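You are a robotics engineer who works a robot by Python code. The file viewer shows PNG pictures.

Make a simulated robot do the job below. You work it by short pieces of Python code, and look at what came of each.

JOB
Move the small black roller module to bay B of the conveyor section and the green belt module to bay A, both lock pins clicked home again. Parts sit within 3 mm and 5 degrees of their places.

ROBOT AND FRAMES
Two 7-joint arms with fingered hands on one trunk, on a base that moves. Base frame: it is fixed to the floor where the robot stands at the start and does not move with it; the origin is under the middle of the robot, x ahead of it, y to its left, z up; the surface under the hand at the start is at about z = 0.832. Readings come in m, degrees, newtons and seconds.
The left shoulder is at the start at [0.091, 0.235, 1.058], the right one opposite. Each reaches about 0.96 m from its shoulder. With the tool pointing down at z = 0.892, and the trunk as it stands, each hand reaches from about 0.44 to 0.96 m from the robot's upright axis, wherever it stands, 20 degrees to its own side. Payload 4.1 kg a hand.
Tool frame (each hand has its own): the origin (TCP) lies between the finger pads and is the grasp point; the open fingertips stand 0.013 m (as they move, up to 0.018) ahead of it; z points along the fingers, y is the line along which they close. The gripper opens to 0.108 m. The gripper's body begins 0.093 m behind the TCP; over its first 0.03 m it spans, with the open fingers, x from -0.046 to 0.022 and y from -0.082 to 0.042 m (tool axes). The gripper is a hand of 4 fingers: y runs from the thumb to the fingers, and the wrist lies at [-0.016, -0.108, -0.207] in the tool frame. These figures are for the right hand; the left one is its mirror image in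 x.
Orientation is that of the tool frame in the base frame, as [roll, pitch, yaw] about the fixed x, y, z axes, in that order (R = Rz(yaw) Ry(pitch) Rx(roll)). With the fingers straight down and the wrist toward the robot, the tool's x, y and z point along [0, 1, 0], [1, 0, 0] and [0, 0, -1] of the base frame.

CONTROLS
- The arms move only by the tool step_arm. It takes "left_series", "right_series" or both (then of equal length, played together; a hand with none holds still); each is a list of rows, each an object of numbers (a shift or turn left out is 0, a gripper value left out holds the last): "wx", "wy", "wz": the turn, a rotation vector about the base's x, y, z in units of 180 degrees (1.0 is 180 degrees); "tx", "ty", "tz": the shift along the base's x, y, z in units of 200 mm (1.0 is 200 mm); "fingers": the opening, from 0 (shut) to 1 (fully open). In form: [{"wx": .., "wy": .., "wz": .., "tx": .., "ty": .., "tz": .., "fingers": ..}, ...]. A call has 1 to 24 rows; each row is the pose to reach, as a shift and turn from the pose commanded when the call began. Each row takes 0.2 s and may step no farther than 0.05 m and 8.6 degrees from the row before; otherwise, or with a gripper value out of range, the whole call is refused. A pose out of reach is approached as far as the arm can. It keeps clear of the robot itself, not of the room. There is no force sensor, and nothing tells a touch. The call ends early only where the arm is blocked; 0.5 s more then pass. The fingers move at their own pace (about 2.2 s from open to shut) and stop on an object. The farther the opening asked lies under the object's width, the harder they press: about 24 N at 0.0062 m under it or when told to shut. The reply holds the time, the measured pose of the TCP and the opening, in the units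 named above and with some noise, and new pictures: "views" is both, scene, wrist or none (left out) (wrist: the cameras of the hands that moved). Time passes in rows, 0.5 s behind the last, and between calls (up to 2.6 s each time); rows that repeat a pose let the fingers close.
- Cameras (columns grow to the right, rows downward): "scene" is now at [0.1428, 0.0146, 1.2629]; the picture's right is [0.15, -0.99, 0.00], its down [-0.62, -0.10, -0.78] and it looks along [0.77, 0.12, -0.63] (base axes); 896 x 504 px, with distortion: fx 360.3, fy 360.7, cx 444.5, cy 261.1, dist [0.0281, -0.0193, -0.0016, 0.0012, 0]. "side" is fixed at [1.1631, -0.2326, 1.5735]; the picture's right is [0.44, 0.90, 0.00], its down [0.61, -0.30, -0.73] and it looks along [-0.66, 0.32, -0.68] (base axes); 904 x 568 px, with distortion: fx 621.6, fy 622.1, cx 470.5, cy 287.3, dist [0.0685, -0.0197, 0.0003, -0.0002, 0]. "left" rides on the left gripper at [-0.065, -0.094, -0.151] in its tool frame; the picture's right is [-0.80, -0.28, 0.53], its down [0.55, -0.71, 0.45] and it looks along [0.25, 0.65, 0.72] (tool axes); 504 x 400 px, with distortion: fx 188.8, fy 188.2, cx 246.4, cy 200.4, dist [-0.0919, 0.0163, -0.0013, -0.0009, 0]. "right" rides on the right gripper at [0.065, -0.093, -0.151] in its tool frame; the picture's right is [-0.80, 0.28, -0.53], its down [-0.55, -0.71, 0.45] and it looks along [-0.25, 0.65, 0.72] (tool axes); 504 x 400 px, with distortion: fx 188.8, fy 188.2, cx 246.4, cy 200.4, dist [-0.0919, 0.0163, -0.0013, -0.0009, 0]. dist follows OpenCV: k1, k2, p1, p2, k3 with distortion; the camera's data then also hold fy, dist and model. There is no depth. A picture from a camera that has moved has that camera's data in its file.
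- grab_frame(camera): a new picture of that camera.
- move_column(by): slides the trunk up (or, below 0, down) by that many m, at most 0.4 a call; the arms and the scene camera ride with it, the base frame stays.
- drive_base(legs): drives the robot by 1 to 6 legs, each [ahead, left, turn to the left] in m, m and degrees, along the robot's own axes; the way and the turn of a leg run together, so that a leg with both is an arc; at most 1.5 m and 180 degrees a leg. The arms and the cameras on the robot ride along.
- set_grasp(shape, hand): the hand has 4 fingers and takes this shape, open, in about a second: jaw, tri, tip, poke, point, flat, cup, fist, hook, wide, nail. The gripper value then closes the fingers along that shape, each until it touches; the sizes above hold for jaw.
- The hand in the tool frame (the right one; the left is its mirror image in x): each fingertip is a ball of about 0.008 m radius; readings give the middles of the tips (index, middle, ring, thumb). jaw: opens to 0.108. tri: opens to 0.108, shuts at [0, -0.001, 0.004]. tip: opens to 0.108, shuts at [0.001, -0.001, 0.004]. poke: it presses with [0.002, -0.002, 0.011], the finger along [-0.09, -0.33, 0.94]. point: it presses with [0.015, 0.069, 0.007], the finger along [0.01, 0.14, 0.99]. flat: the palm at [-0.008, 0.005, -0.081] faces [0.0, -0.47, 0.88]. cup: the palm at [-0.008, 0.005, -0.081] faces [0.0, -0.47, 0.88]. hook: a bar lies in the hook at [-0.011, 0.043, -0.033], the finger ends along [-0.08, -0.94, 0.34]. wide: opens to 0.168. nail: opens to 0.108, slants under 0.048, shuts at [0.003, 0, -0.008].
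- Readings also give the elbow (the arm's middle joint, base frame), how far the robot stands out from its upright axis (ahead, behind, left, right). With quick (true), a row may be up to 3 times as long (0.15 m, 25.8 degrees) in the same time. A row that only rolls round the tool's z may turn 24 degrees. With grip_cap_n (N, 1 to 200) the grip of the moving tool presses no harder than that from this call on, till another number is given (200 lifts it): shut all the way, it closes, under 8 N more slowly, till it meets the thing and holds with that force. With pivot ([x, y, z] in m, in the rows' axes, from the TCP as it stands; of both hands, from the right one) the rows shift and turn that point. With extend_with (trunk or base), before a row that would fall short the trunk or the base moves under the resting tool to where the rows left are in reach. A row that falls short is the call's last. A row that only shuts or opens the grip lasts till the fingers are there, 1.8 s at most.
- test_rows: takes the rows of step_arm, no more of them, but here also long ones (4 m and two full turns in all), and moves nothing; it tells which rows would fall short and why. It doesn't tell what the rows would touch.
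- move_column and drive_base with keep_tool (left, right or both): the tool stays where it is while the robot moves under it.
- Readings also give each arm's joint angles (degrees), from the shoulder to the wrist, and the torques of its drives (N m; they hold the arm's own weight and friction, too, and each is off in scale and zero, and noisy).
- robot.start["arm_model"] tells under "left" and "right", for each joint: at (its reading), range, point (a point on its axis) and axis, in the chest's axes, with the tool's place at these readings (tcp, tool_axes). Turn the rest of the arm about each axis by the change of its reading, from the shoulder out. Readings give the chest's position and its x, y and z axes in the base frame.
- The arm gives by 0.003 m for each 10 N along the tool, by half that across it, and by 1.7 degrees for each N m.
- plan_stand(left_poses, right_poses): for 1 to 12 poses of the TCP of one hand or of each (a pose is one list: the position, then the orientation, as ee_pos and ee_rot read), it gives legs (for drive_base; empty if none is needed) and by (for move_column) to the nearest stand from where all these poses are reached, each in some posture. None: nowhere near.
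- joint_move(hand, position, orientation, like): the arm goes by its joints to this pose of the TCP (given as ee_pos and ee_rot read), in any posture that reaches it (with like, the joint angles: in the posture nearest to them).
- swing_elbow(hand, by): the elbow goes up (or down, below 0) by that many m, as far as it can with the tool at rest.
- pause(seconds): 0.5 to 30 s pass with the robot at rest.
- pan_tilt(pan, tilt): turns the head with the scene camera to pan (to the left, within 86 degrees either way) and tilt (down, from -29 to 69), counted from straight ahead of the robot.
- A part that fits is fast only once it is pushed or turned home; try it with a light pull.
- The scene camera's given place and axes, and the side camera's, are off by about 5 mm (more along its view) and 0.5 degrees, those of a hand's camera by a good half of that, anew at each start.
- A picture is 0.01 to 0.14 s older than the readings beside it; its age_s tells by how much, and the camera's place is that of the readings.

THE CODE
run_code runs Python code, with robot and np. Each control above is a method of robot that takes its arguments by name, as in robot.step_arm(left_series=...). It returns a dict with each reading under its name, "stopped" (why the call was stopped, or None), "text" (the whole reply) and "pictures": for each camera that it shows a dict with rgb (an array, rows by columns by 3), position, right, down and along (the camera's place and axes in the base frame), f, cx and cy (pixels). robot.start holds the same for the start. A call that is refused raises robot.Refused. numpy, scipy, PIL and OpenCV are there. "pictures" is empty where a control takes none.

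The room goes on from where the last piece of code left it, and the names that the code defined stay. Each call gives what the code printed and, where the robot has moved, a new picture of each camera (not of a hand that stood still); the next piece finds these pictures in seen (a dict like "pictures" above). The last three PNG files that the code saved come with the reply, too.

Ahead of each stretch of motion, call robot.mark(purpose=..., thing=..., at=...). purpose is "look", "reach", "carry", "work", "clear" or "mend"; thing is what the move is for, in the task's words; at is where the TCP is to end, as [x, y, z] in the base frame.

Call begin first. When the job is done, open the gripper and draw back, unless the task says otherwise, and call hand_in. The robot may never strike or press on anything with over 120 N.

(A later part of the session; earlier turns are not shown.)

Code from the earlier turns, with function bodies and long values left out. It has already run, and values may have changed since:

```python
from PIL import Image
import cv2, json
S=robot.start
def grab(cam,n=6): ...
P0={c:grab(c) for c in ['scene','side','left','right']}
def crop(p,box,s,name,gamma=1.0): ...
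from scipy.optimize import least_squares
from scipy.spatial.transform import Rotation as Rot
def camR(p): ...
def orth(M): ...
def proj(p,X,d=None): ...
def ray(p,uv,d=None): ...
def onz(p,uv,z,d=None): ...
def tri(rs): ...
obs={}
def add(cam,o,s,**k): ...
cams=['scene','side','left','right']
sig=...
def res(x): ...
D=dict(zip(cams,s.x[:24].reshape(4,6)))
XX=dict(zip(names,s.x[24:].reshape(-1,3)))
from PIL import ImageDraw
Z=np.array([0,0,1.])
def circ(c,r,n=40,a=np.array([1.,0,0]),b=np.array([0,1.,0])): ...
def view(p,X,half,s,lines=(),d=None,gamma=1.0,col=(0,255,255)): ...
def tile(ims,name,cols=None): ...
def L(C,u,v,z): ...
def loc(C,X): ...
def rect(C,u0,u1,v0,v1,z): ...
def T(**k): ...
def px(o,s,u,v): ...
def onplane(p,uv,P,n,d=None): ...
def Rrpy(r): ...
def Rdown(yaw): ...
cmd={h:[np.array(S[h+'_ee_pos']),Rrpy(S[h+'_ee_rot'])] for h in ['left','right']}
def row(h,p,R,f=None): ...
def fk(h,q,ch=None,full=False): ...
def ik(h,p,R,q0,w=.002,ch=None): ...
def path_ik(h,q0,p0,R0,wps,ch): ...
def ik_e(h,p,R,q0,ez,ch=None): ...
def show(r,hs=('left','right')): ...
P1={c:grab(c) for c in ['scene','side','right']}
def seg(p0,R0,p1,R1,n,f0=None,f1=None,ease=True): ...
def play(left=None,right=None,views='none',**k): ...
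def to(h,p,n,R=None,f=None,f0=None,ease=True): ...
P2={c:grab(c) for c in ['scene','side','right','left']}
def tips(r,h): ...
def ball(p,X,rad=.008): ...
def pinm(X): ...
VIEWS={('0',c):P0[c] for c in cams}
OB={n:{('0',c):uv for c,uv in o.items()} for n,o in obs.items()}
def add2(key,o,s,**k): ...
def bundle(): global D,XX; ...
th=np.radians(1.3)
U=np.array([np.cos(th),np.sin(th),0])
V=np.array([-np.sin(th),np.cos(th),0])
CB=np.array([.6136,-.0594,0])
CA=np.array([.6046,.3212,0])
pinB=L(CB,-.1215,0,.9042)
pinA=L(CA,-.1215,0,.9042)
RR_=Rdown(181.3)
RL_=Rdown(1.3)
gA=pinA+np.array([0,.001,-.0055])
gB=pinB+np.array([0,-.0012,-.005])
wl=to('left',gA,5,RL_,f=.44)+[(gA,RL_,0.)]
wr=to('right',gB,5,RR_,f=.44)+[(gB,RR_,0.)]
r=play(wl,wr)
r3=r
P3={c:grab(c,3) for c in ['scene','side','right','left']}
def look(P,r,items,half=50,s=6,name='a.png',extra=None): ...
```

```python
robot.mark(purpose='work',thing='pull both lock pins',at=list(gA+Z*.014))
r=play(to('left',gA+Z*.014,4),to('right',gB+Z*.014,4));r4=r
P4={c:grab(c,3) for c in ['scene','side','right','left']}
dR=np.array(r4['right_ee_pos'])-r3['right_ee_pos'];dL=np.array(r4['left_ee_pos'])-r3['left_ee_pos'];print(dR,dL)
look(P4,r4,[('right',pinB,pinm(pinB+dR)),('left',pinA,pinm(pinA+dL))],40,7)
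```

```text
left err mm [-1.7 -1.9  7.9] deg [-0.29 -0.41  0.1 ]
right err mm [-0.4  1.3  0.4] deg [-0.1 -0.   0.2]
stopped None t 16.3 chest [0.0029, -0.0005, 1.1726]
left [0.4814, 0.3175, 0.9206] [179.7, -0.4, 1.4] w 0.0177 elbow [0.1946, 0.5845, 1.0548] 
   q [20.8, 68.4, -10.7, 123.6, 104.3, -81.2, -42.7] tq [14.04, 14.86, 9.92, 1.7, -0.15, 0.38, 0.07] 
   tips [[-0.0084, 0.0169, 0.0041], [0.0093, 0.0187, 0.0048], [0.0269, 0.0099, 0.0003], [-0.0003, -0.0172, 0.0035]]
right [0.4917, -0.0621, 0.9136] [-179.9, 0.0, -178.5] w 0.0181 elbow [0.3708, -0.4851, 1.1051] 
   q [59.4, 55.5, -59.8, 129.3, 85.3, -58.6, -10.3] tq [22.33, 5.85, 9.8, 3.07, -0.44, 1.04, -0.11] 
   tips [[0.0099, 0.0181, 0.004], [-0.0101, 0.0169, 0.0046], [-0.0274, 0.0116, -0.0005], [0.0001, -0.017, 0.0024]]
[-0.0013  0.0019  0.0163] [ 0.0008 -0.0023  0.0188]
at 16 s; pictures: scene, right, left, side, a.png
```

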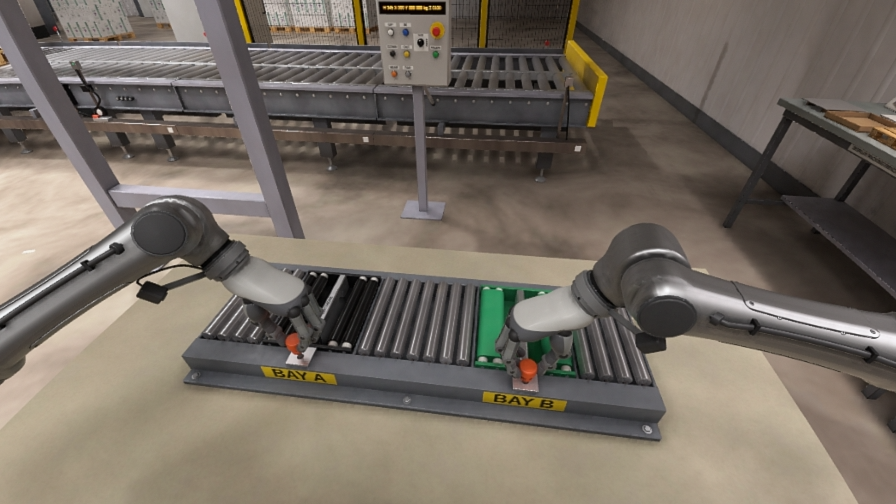

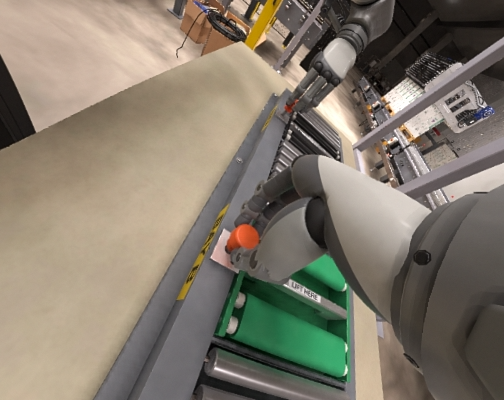

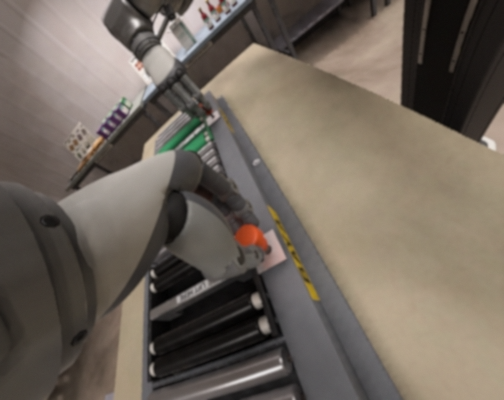

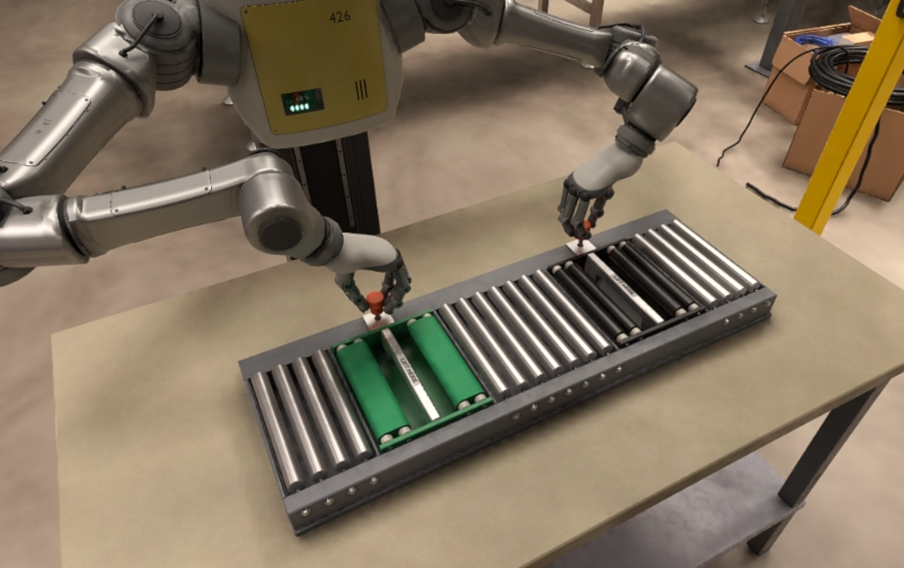

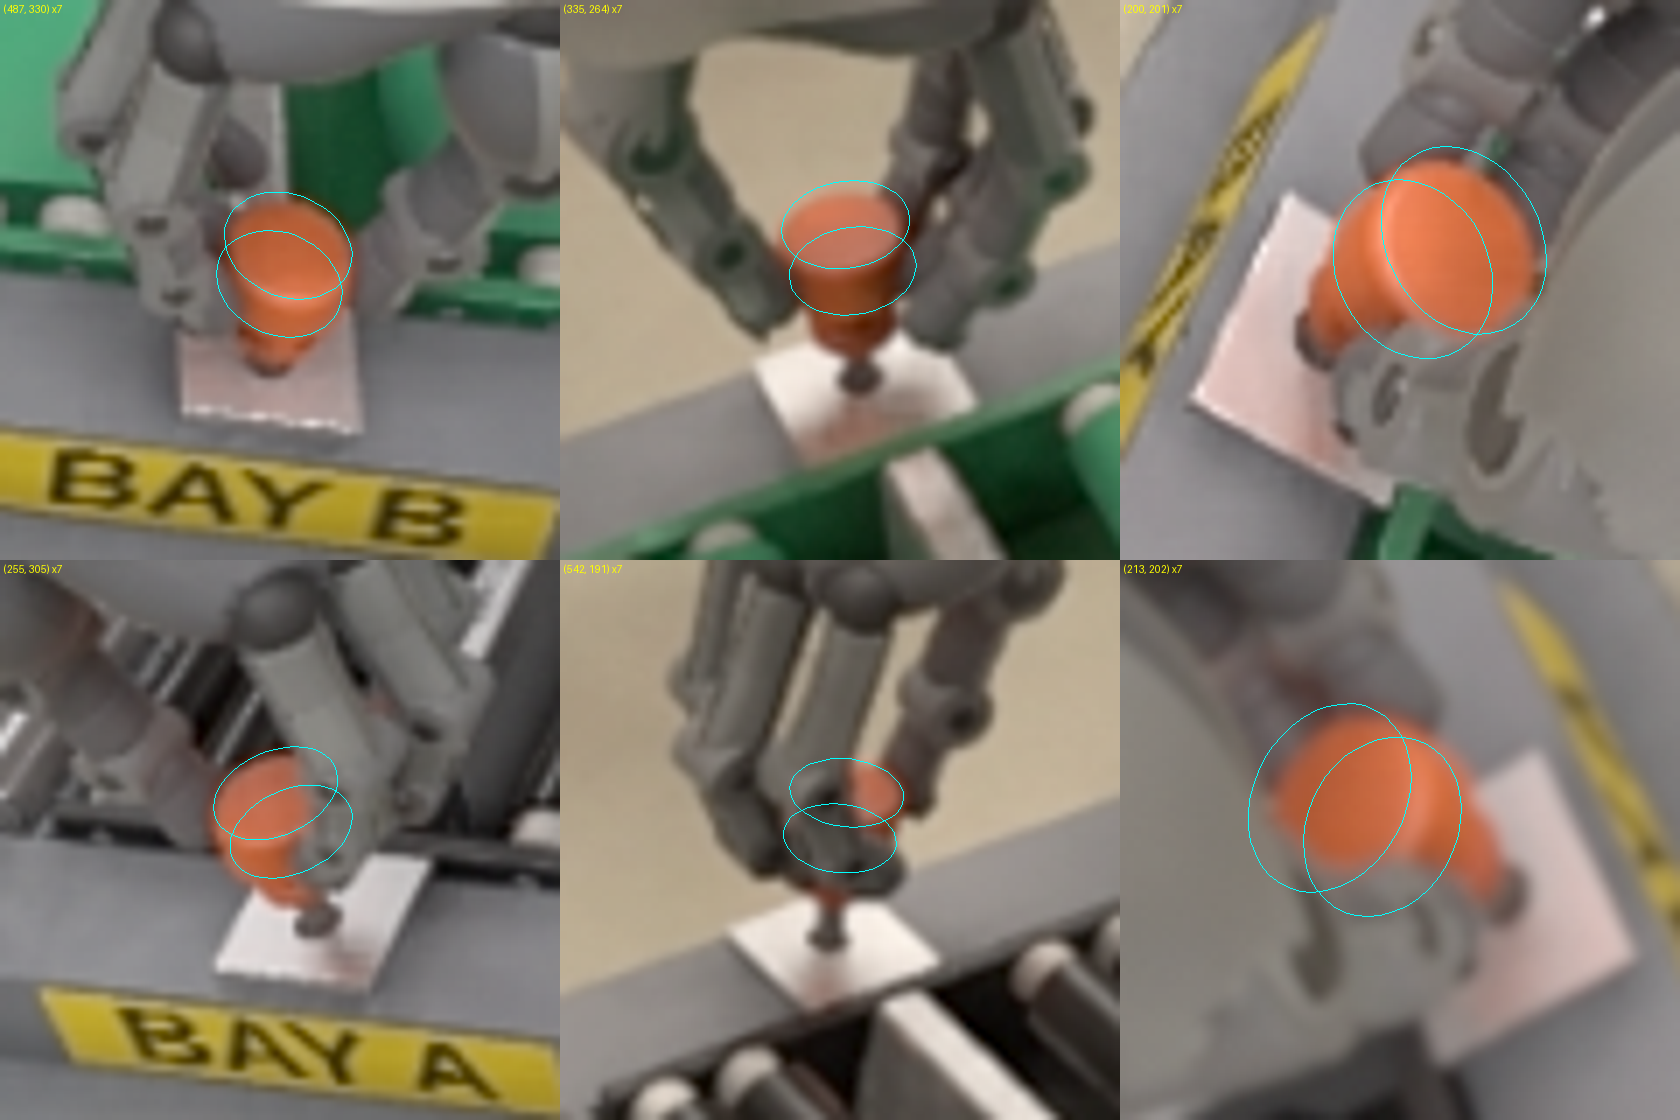

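```python
def state(n=5):
    rs=[robot.grab_frame(camera='scene') for i in range(n)]
    return rs
rs=state()
print(rs[0].keys())
print(rs[0]['text'])
t=robot.test_rows(left_series=[{'tz':0.}],right_series=[{'tz':0.}]);print(t['text'])
print(tips(r4,'left'),tips(r4,'right'))
```

```text
dict_keys(['stopped', 'text', 'taken', 'pictures'])
taken
every row is in reach
left fingertips at the last pose, as now bent (base frame): [[0.475, 0.301, 0.91], [0.493, 0.3, 0.91], [0.509, 0.309, 0.915], [0.482, 0.335, 0.911]]
right fingertips at the last pose, as now bent (base frame): [[0.482, -0.046, 0.909], [0.502, -0.046, 0.908], [0.519, -0.052, 0.913], [0.493, -0.08, 0.911]]
[[0.4734 0.3004 0.9165]
 [0.4912 0.299  0.916 ]
 [0.5085 0.3083 0.9205]
 [0.4807 0.3347 0.917 ]] [[ 0.4813 -0.0443  0.9096]
 [ 0.5014 -0.0449  0.909 ]
 [ 0.5188 -0.0498  0.9141]
 [ 0.492  -0.0791  0.9112]]
at 16 s; pictures: scene, side
```

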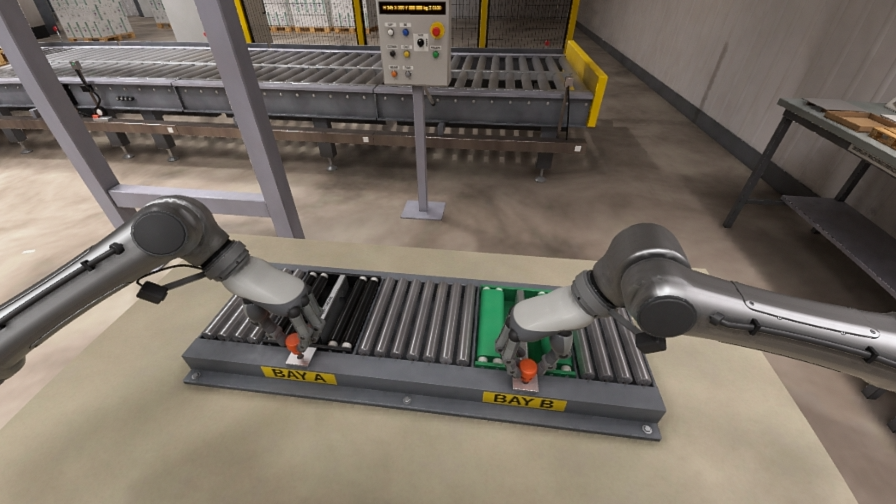

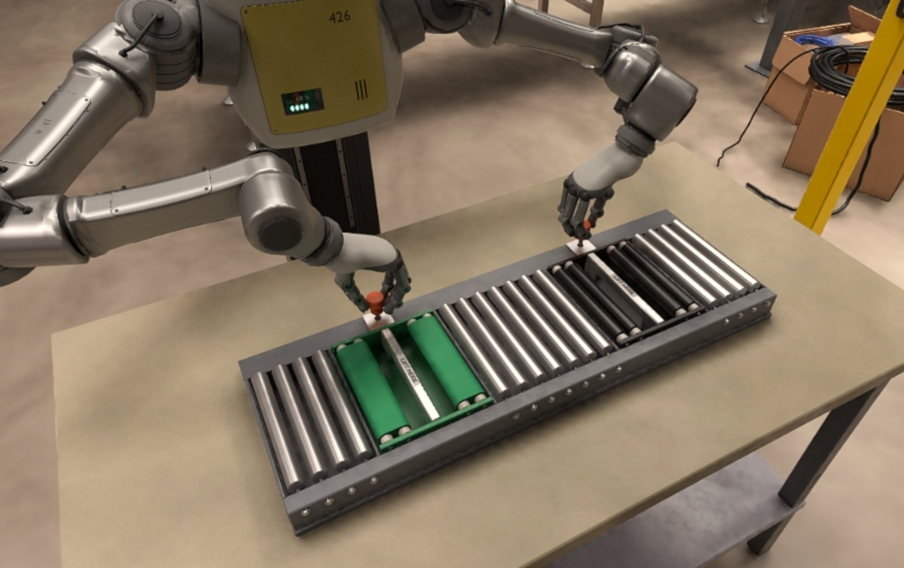

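```python
def cam_in_tool(p,r,h):
    R=Rrpy(r[h+'_ee_rot']).as_matrix(); return R.T@(np.array(p['position'])-r[h+'_ee_pos']), orth(camR(p))@R
CT={h:cam_in_tool(S['pictures'][h],S,h) for h in ['left','right']}
print(CT)
def hand_from_cam(p,h):
    R=CT[h][1].T@orth(camR(p));R=R.T
    return np.array(p['position'])-R@CT[h][0],Rot.from_matrix(R)
for P in [P2,P3,P4,{c:grab(c,1) for c in ['left','right']}]:
    for h in ['left','right']:
        p,R=hand_from_cam(P[h],h);print(h,p,R.as_euler('xyz',degrees=True))
def cmd_true(h,r):
    t=robot.test_rows(**{h+'_series':[{'tz':0.}]})['text']
    a=np.array(json.loads(t.split('(base frame): ')[1].split('\n')[0]))
    return (a-cmd[h][1].apply(np.array(r[h+'_fingertips']))).mean(0)
print(cmd_true('left',r4),cmd['left'][0],cmd_true('right',r4),cmd['right'][0])
```

```text
{'left': (array([-0.0647, -0.0931, -0.1505]), array([[-0.7976, -0.2816,  0.5334],
       [ 0.5486, -0.7062,  0.4476],
       [ 0.2506,  0.6496,  0.7178]])), 'right': (array([ 0.0642, -0.0936, -0.1498]), array([[-0.7971,  0.2826, -0.5336],
       [-0.5499, -0.7048,  0.4482],
       [-0.2494,  0.6507,  0.7172]]))}
left [0.4824 0.3179 0.9407] [179.6929  -0.1544   1.3379]
right [ 0.4903 -0.0625  0.937 ] [-179.959     0.2267 -179.0064]
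left [0.4798 0.3194 0.9009] [179.7247  -0.2272   1.3531]
right [ 0.4932 -0.064   0.8988] [ 179.9737    0.1649 -178.4585]
left [0.4802 0.3197 0.9194] [179.9459  -0.3489   1.3138]
right [ 0.4912 -0.0634  0.9138] [-179.8333   -0.0184 -178.5454]
left [0.4802 0.3197 0.9194] [179.9459  -0.3489   1.3138]
right [ 0.4912 -0.0634  0.9138] [-179.8333   -0.0184 -178.5454]
[0.4827 0.3182 0.9147] [0.4831 0.3194 0.9127] [ 0.4923 -0.0636  0.9129] [ 0.4921 -0.0634  0.9132]
at 16 s; pictures: scene, side
```

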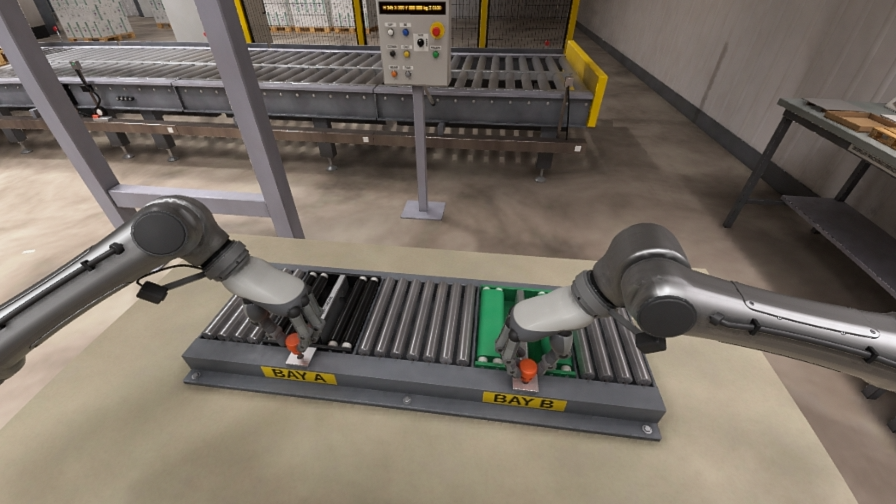

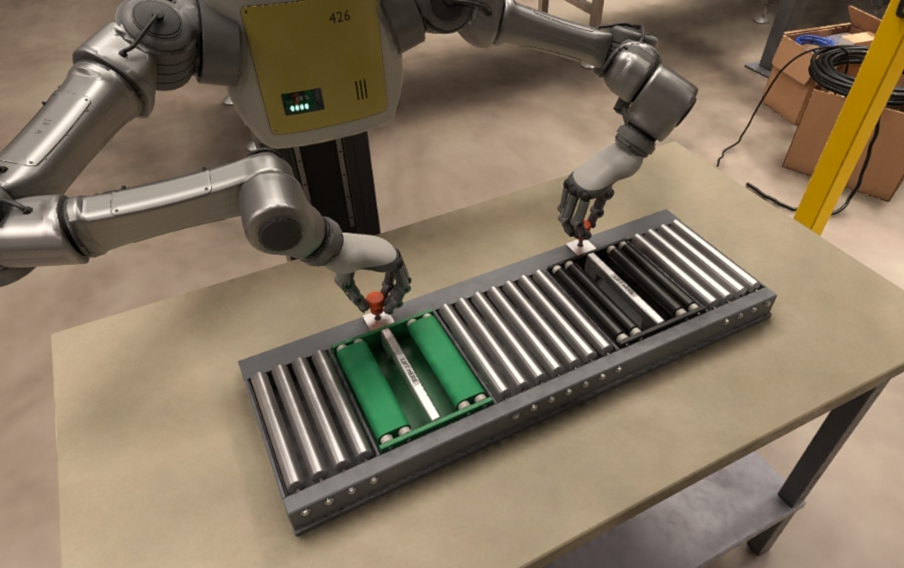

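```python
cmd['left'][0]=np.array([.4827,.3182,.9147])
pl=np.array([.482,.3185,.9235]);pr=cmd['right'][0]+Z*.009
robot.mark(purpose='work',thing='pull both lock pins',at=list(pl))
r=play(to('left',pl,3),to('right',pr,3));r5=r
P5={c:grab(c,3) for c in ['scene','side','right','left']}
dR=np.array(r5['right_ee_pos'])-r3['right_ee_pos'];dL=np.array(r5['left_ee_pos'])-r3['left_ee_pos'];print(dR,dL)
def tabm(C,z=.875): return [rect(C,-.1375,-.099,-.02,.02,z)]
look(P5,r5,[('right',pinB,pinm(pinB+Z*dR[2])+tabm(CB)),('left',pinA,pinm(pinA+Z*dL[2])+tabm(CA))],40,7)
```

```text
left err mm [0.  1.3 2.2] deg [-0.3  -0.21  0.2 ]
right err mm [-0.6  0.2  0.3] deg [-0.1  0.1  0.2]
stopped None t 17.4 chest [0.003, -0.0002, 1.1724]
left [0.482, 0.3198, 0.9257] [179.7, -0.2, 1.5] w 0.0174 elbow [0.1925, 0.5873, 1.0572] 
   q [21.4, 68.8, -10.3, 123.5, 105.2, -81.7, -42.4] tq [13.99, 14.88, 10.31, 1.94, -0.21, 0.51, 0.11] 
   tips [[-0.0084, 0.0169, 0.0041], [0.0093, 0.0187, 0.0048], [0.0269, 0.0099, 0.0003], [-0.0003, -0.0172, 0.0035]]
right [0.4915, -0.0632, 0.9225] [-179.9, -0.1, -178.5] w 0.0173 elbow [0.3705, -0.4847, 1.1128] 
   q [60.2, 55.8, -59.1, 129.7, 86.4, -59.1, -9.8] tq [21.35, 5.89, 8.93, 2.36, -0.46, 0.73, -0.15] 
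   tips [[0.0095, 0.0175, 0.0047], [-0.0101, 0.0169, 0.0046], [-0.0274, 0.0116, -0.0005], [-0.001, -0.0177, 0.0029]]
[-0.0015  0.0008  0.0252] [0.0014 0.     0.0239]
at 17 s; pictures: scene, right, left, side, a.png
```

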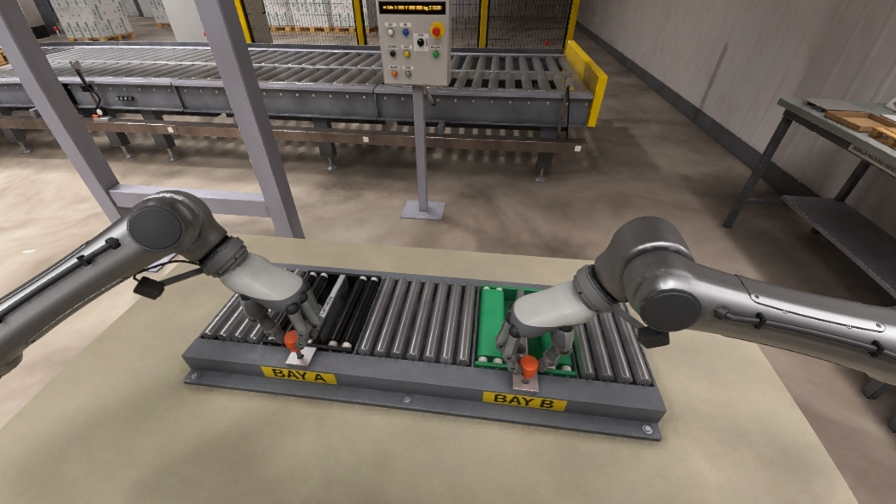

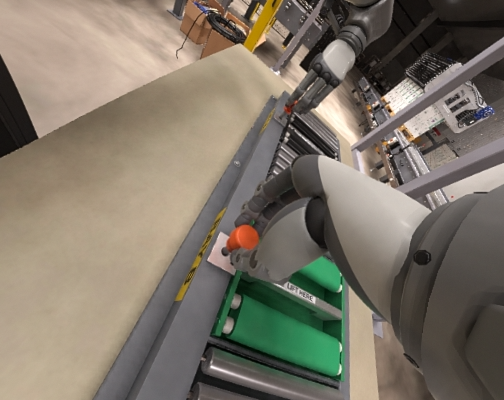

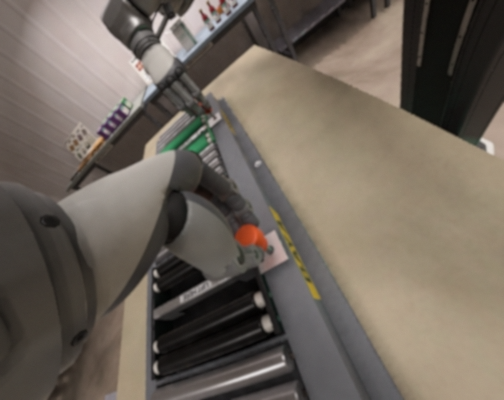

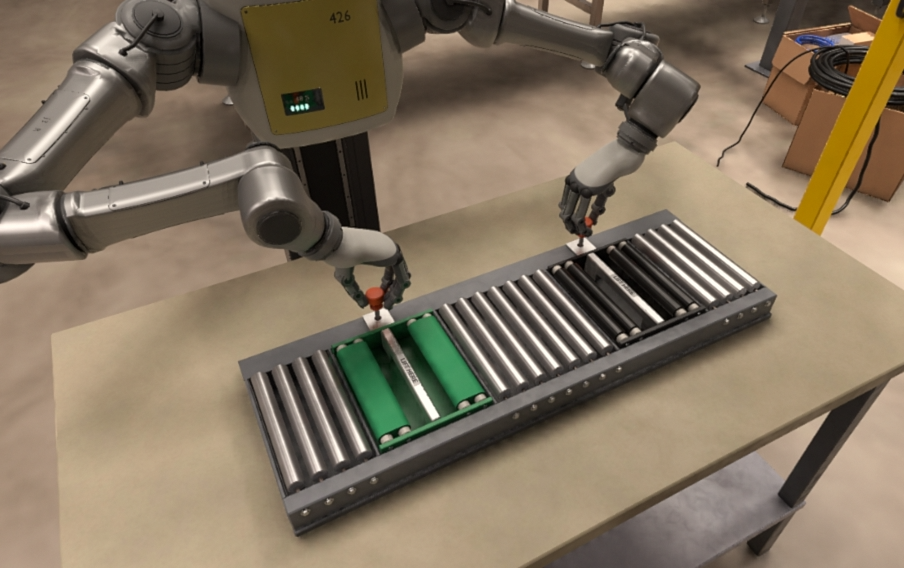

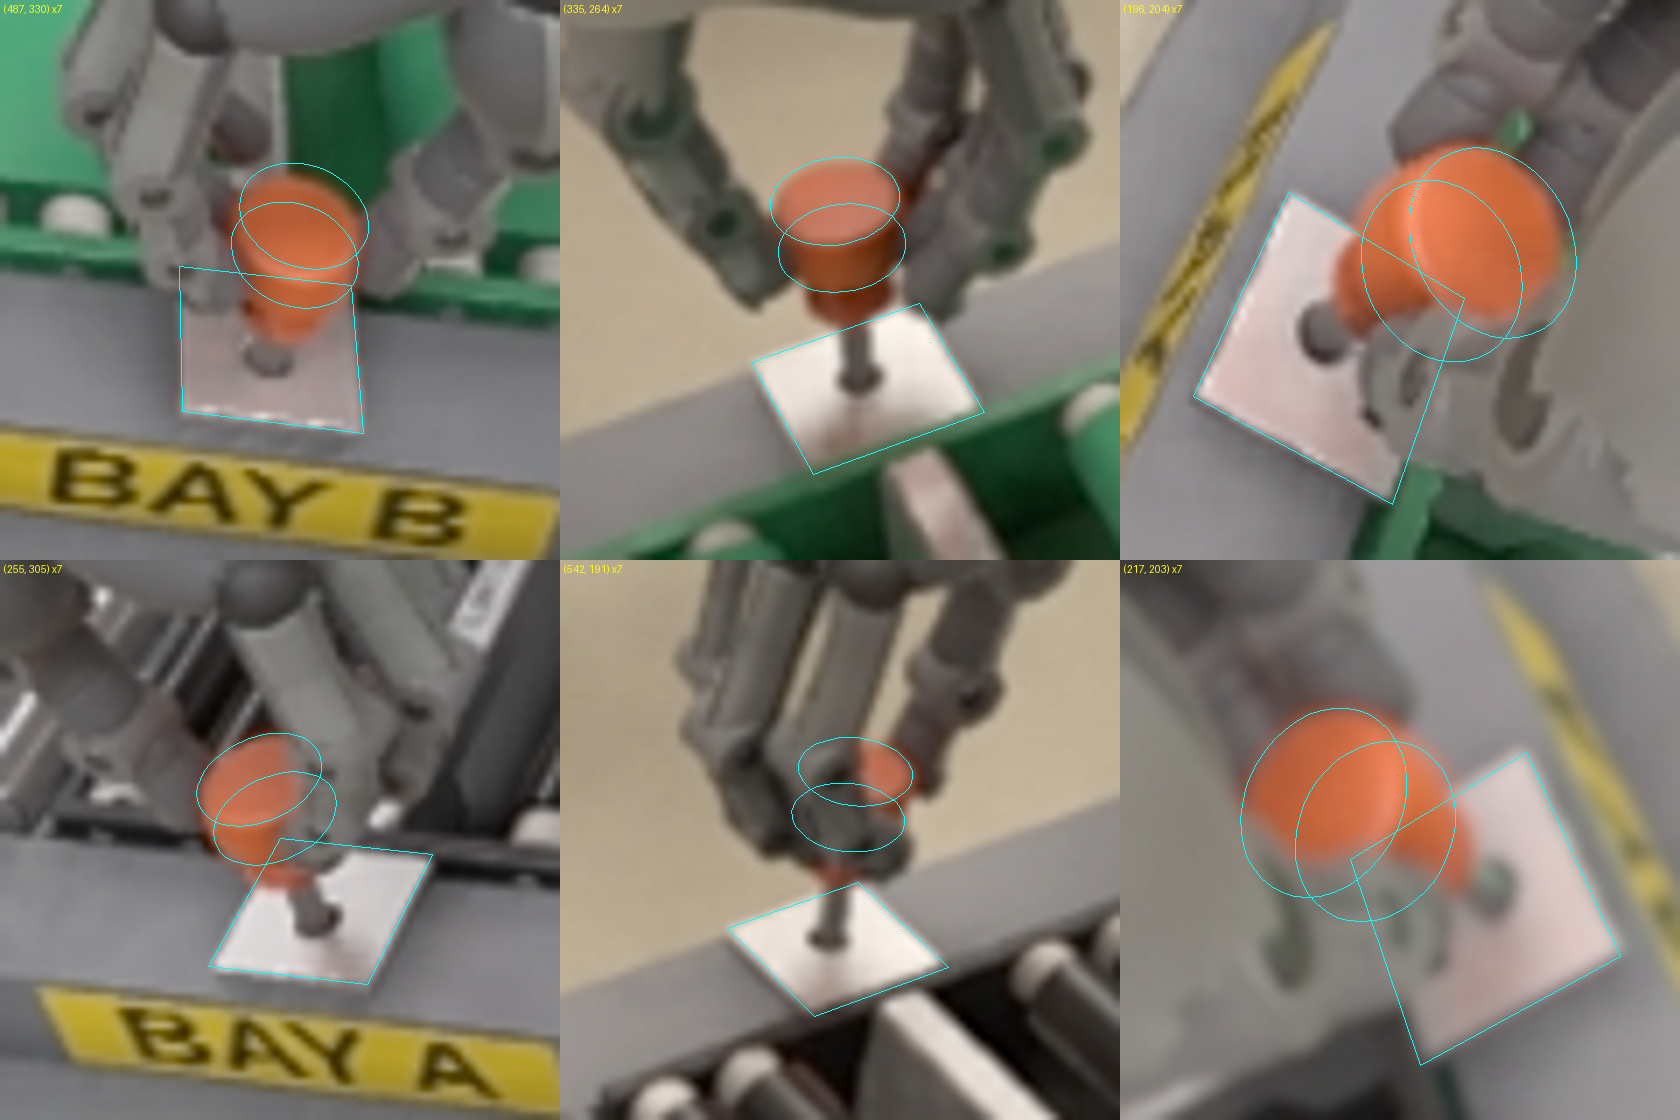

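```python
P5={c:grab(c,8) for c in ['scene','side','right','left']}
look(P5,r5,[('right',pinB-Z*.018,[]),('left',pinA-Z*.018,[])],16,18)
```

```text
at 17 s; pictures: a.png
```

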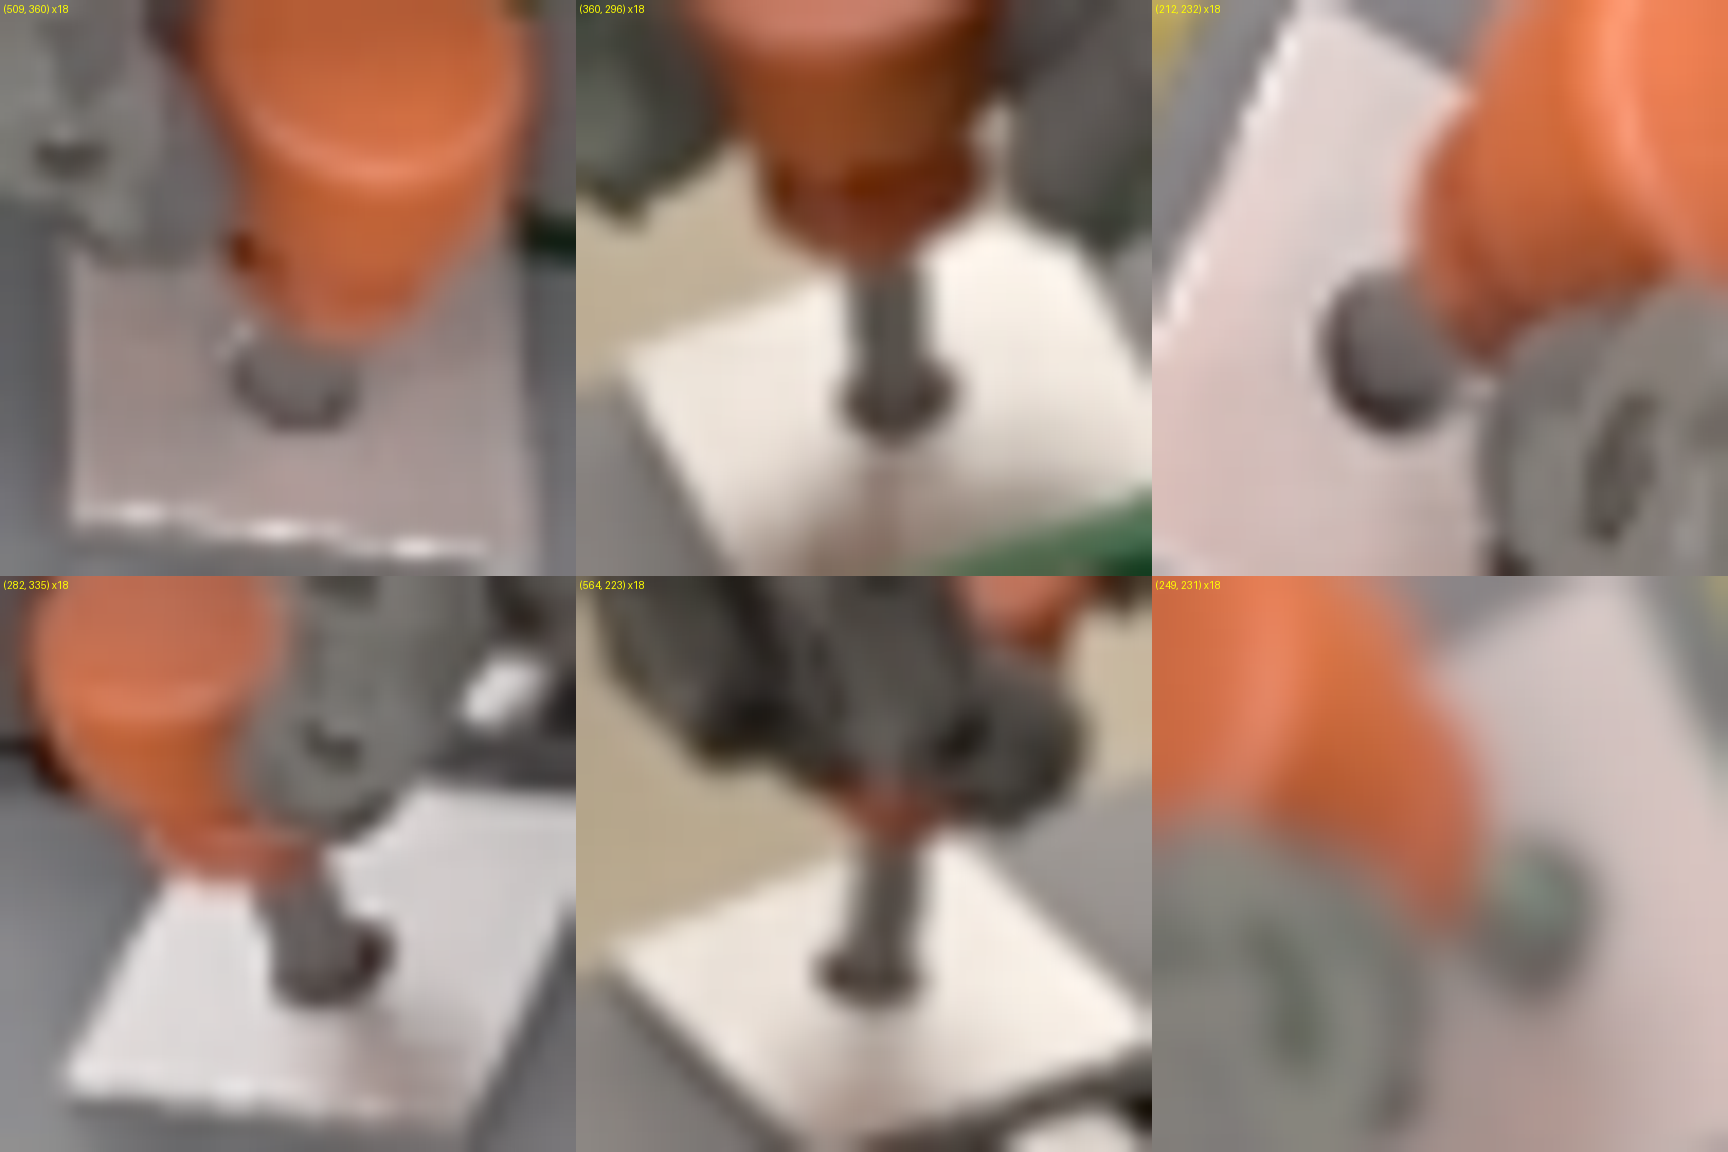

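```python
pl=cmd['left'][0]+Z*.010;pr=cmd['right'][0]+Z*.011
robot.mark(purpose='work',thing='pull both lock pins',at=list(pl))
r=play(to('left',pl,3),to('right',pr,3));r6=r
P6={c:grab(c,5) for c in ['scene','side','right','left']}
dR=np.array(r6['right_ee_pos'])-r3['right_ee_pos'];dL=np.array(r6['left_ee_pos'])-r3['left_ee_pos'];print(dR,dL)
look(P6,r6,[('right',pinB,tabm(CB)),('left',pinA,tabm(CA))],32,9)
```

```text
left err mm [ 0.1 -0.2 -0.8] deg [-0.3  -0.21  0.2 ]
right err mm [ 0.6 -0.8  0.5] deg [-0.1  0.1  0.2]
stopped None t 18.5 chest [0.0028, -0.0003, 1.1723]
left [0.4821, 0.3183, 0.9327] [179.7, -0.2, 1.5] w 0.0167 elbow [0.1984, 0.5873, 1.058] 
   q [22.0, 69.1, -10.0, 123.6, 105.8, -82.0, -41.9] tq [14.09, 15.01, 10.17, 1.55, -0.32, 0.61, 0.07] 
   tips [[-0.0092, 0.0158, 0.0039], [0.0088, 0.0185, 0.0053], [0.0269, 0.0099, 0.0003], [0.0007, -0.018, 0.0027]]
right [0.4927, -0.0642, 0.9337] [-179.9, -0.1, -178.5] w 0.0179 elbow [0.3707, -0.4892, 1.1152] 
   q [61.1, 56.4, -58.2, 130.0, 87.9, -59.7, -9.6] tq [20.63, 6.17, 8.84, 2.07, -0.5, 0.78, -0.18] 
   tips [[0.0095, 0.0175, 0.0047], [-0.0101, 0.0169, 0.0046], [-0.0274, 0.0116, -0.0005], [-0.001, -0.0177, 0.0029]]
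[-0.0003 -0.0002  0.0364] [ 0.0015 -0.0015  0.0309]
at 18 s; pictures: scene, right, left, side, a.png
```

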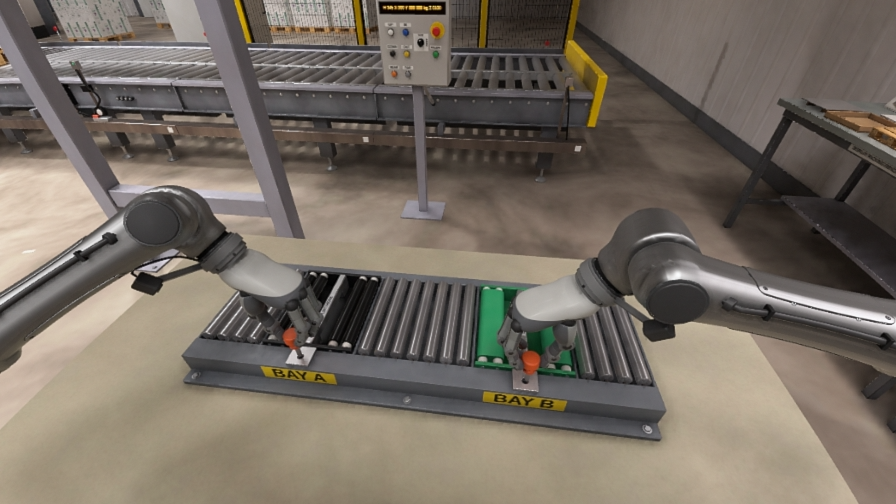

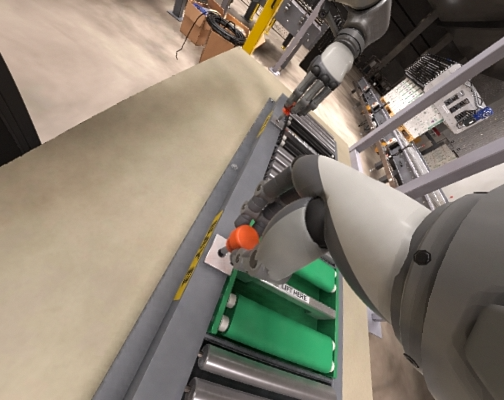

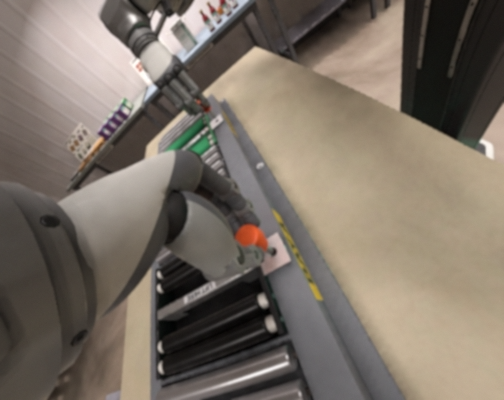

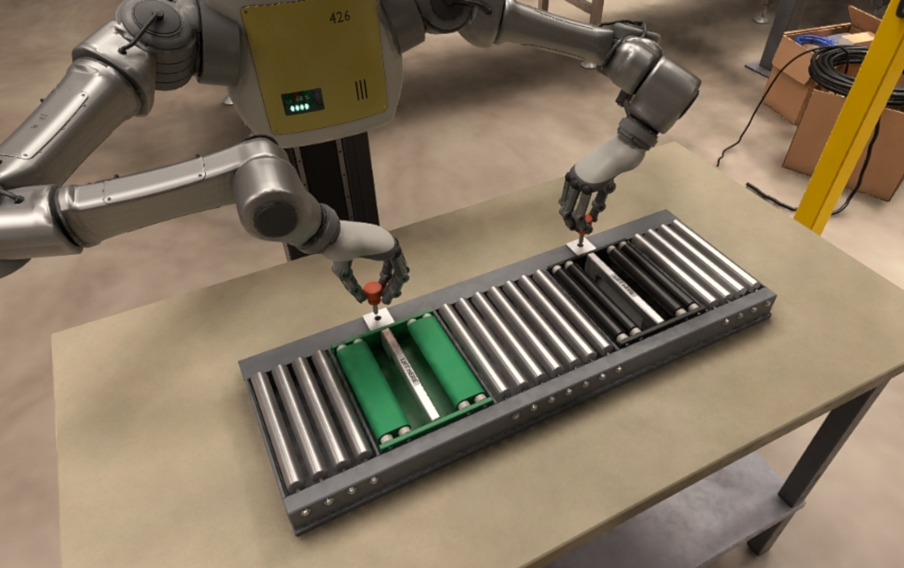

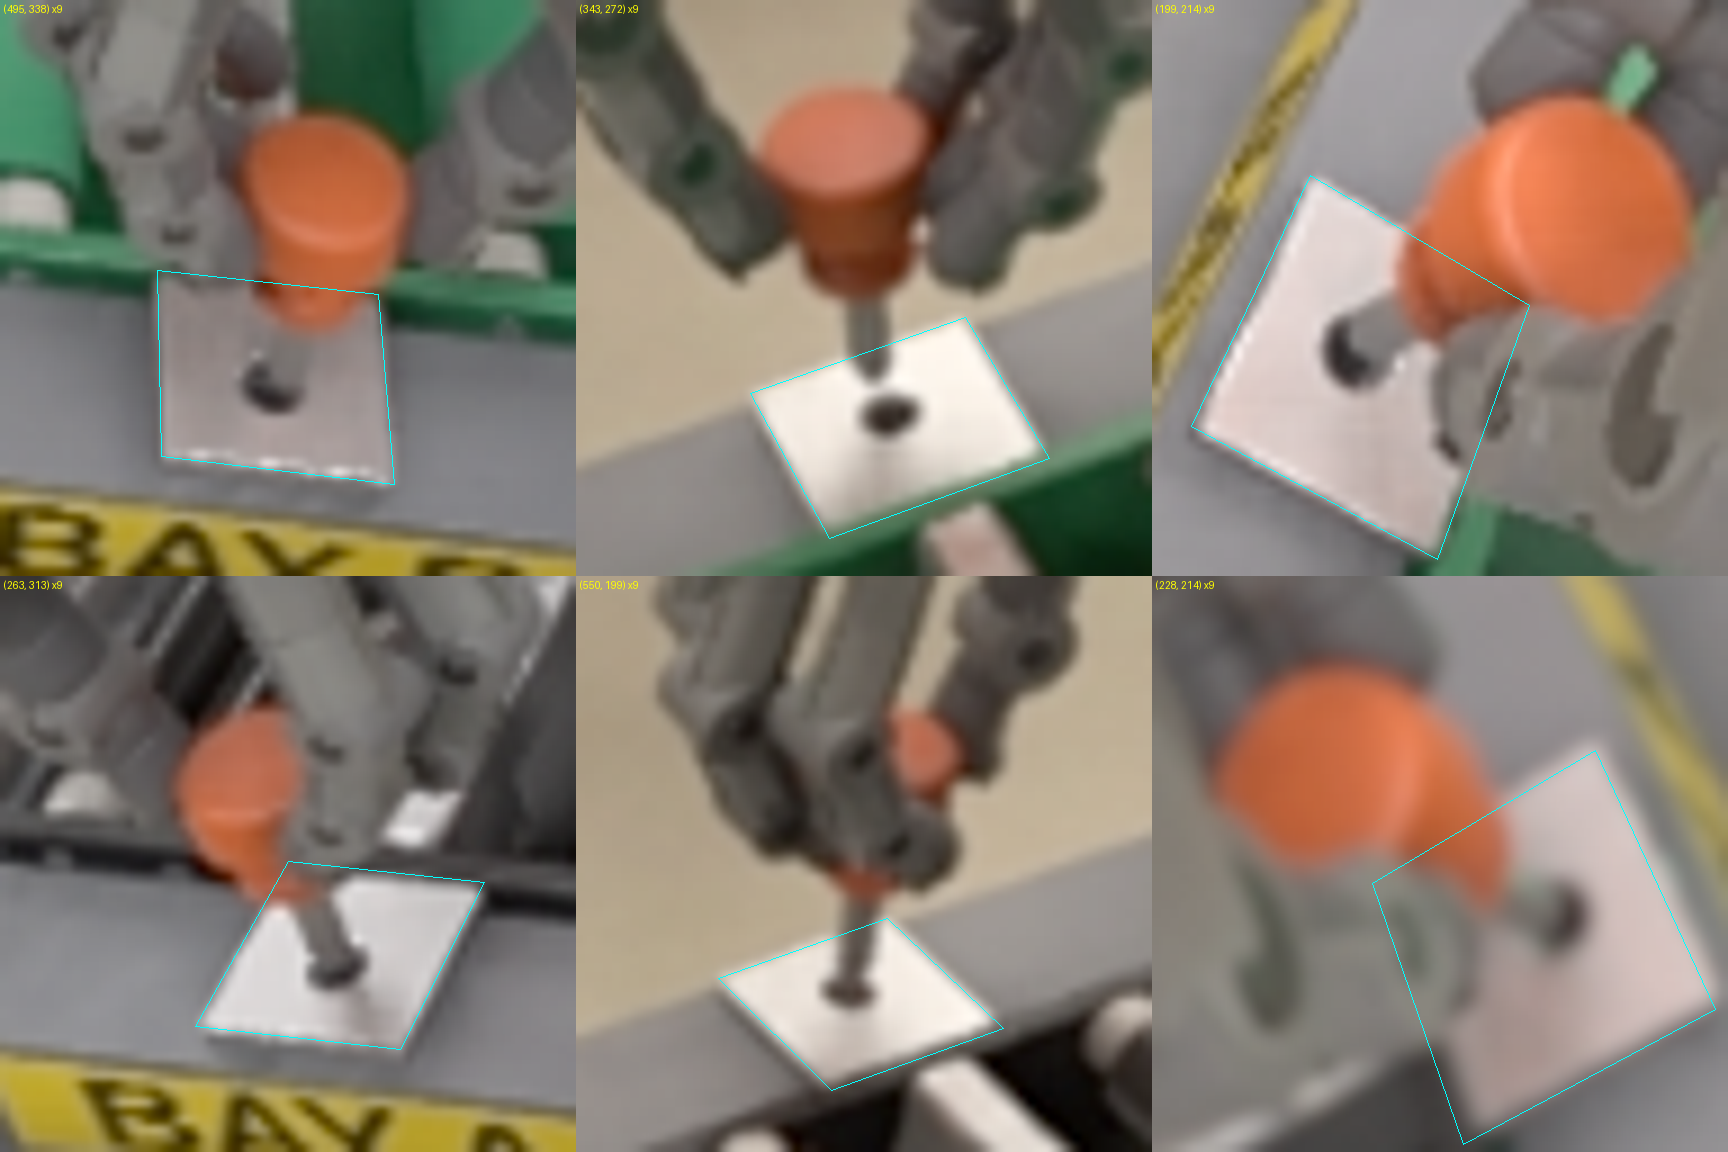

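```python
def rectify(p,C,ur,vr,z,d,res=.00025,gamma=.7,grid=.01):
    us=np.arange(ur[1],ur[0],-res);vs=np.arange(vr[1],vr[0],-res)
    uu,vv=np.meshgrid(us,vs,indexing='ij')
    X=C+uu[...,None]*U+vv[...,None]*V+z*Z
    q=proj(p,X.reshape(-1,3),d).reshape(uu.shape+(2,)).astype(np.float32)
    a=cv2.remap(p['rgb'],q[...,0],q[...,1],cv2.INTER_CUBIC)
    im=Image.fromarray((255*(a/255.)**gamma).astype(np.uint8));dr=ImageDraw.Draw(im)
    if grid:
        for v in np.arange(np.ceil(vr[0]/grid)*grid,vr[1],grid):
            x=(vr[1]-v)/res;dr.line([(x,0),(x,10)],fill=(0,255,255));dr.text((x-8,12),f"{v*1000:.0f}",fill=(0,255,255))
        for u in np.arange(np.ceil(ur[0]/grid)*grid,ur[1],grid):
            y=(ur[1]-u)/res;dr.line([(0,y),(10,y)],fill=(0,255,255));dr.text((12,y-5),f"{u*1000:.0f}",fill=(0,255,255))
    return im,a,us,vs
ims=[]
for p,c in [(P2['right'],'right'),(P1['right'],'right'),(P0['side'],'side')]:
    print(loc(CB,p['position']))
    ims.append(rectify(p,CB,(-.11,-.02),(-.22,-.06),.870,D[c],res=.0002)[0])
for p,c in [(P0['scene'],'scene'),(P6['scene'],'scene'),(P0['right'],'right')]:
    print(loc(CB,p['position']))
    ims.append(rectify(p,CB,(-.11,-.02),(.06,.22),.870,D[c],res=.0002)[0])
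tile(ims,'a.png',2)
tile([view(P6['side'],pinB-Z*.01,14,30,[],D['side'],.8),view(P6['right'],pinB-Z*.015,14,30,[],D['right'],.8)],'b.png')
```

```text
[-0.1887 -0.0934  1.0866]
[-0.1879 -0.0947  1.133 ]
[ 0.5454 -0.1856  1.5735]
[-0.469   0.0847  1.2629]
[-0.4691  0.0846  1.3921]
[-0.0988  0.0215  1.3018]
at 18 s; pictures: a.png, b.png
```

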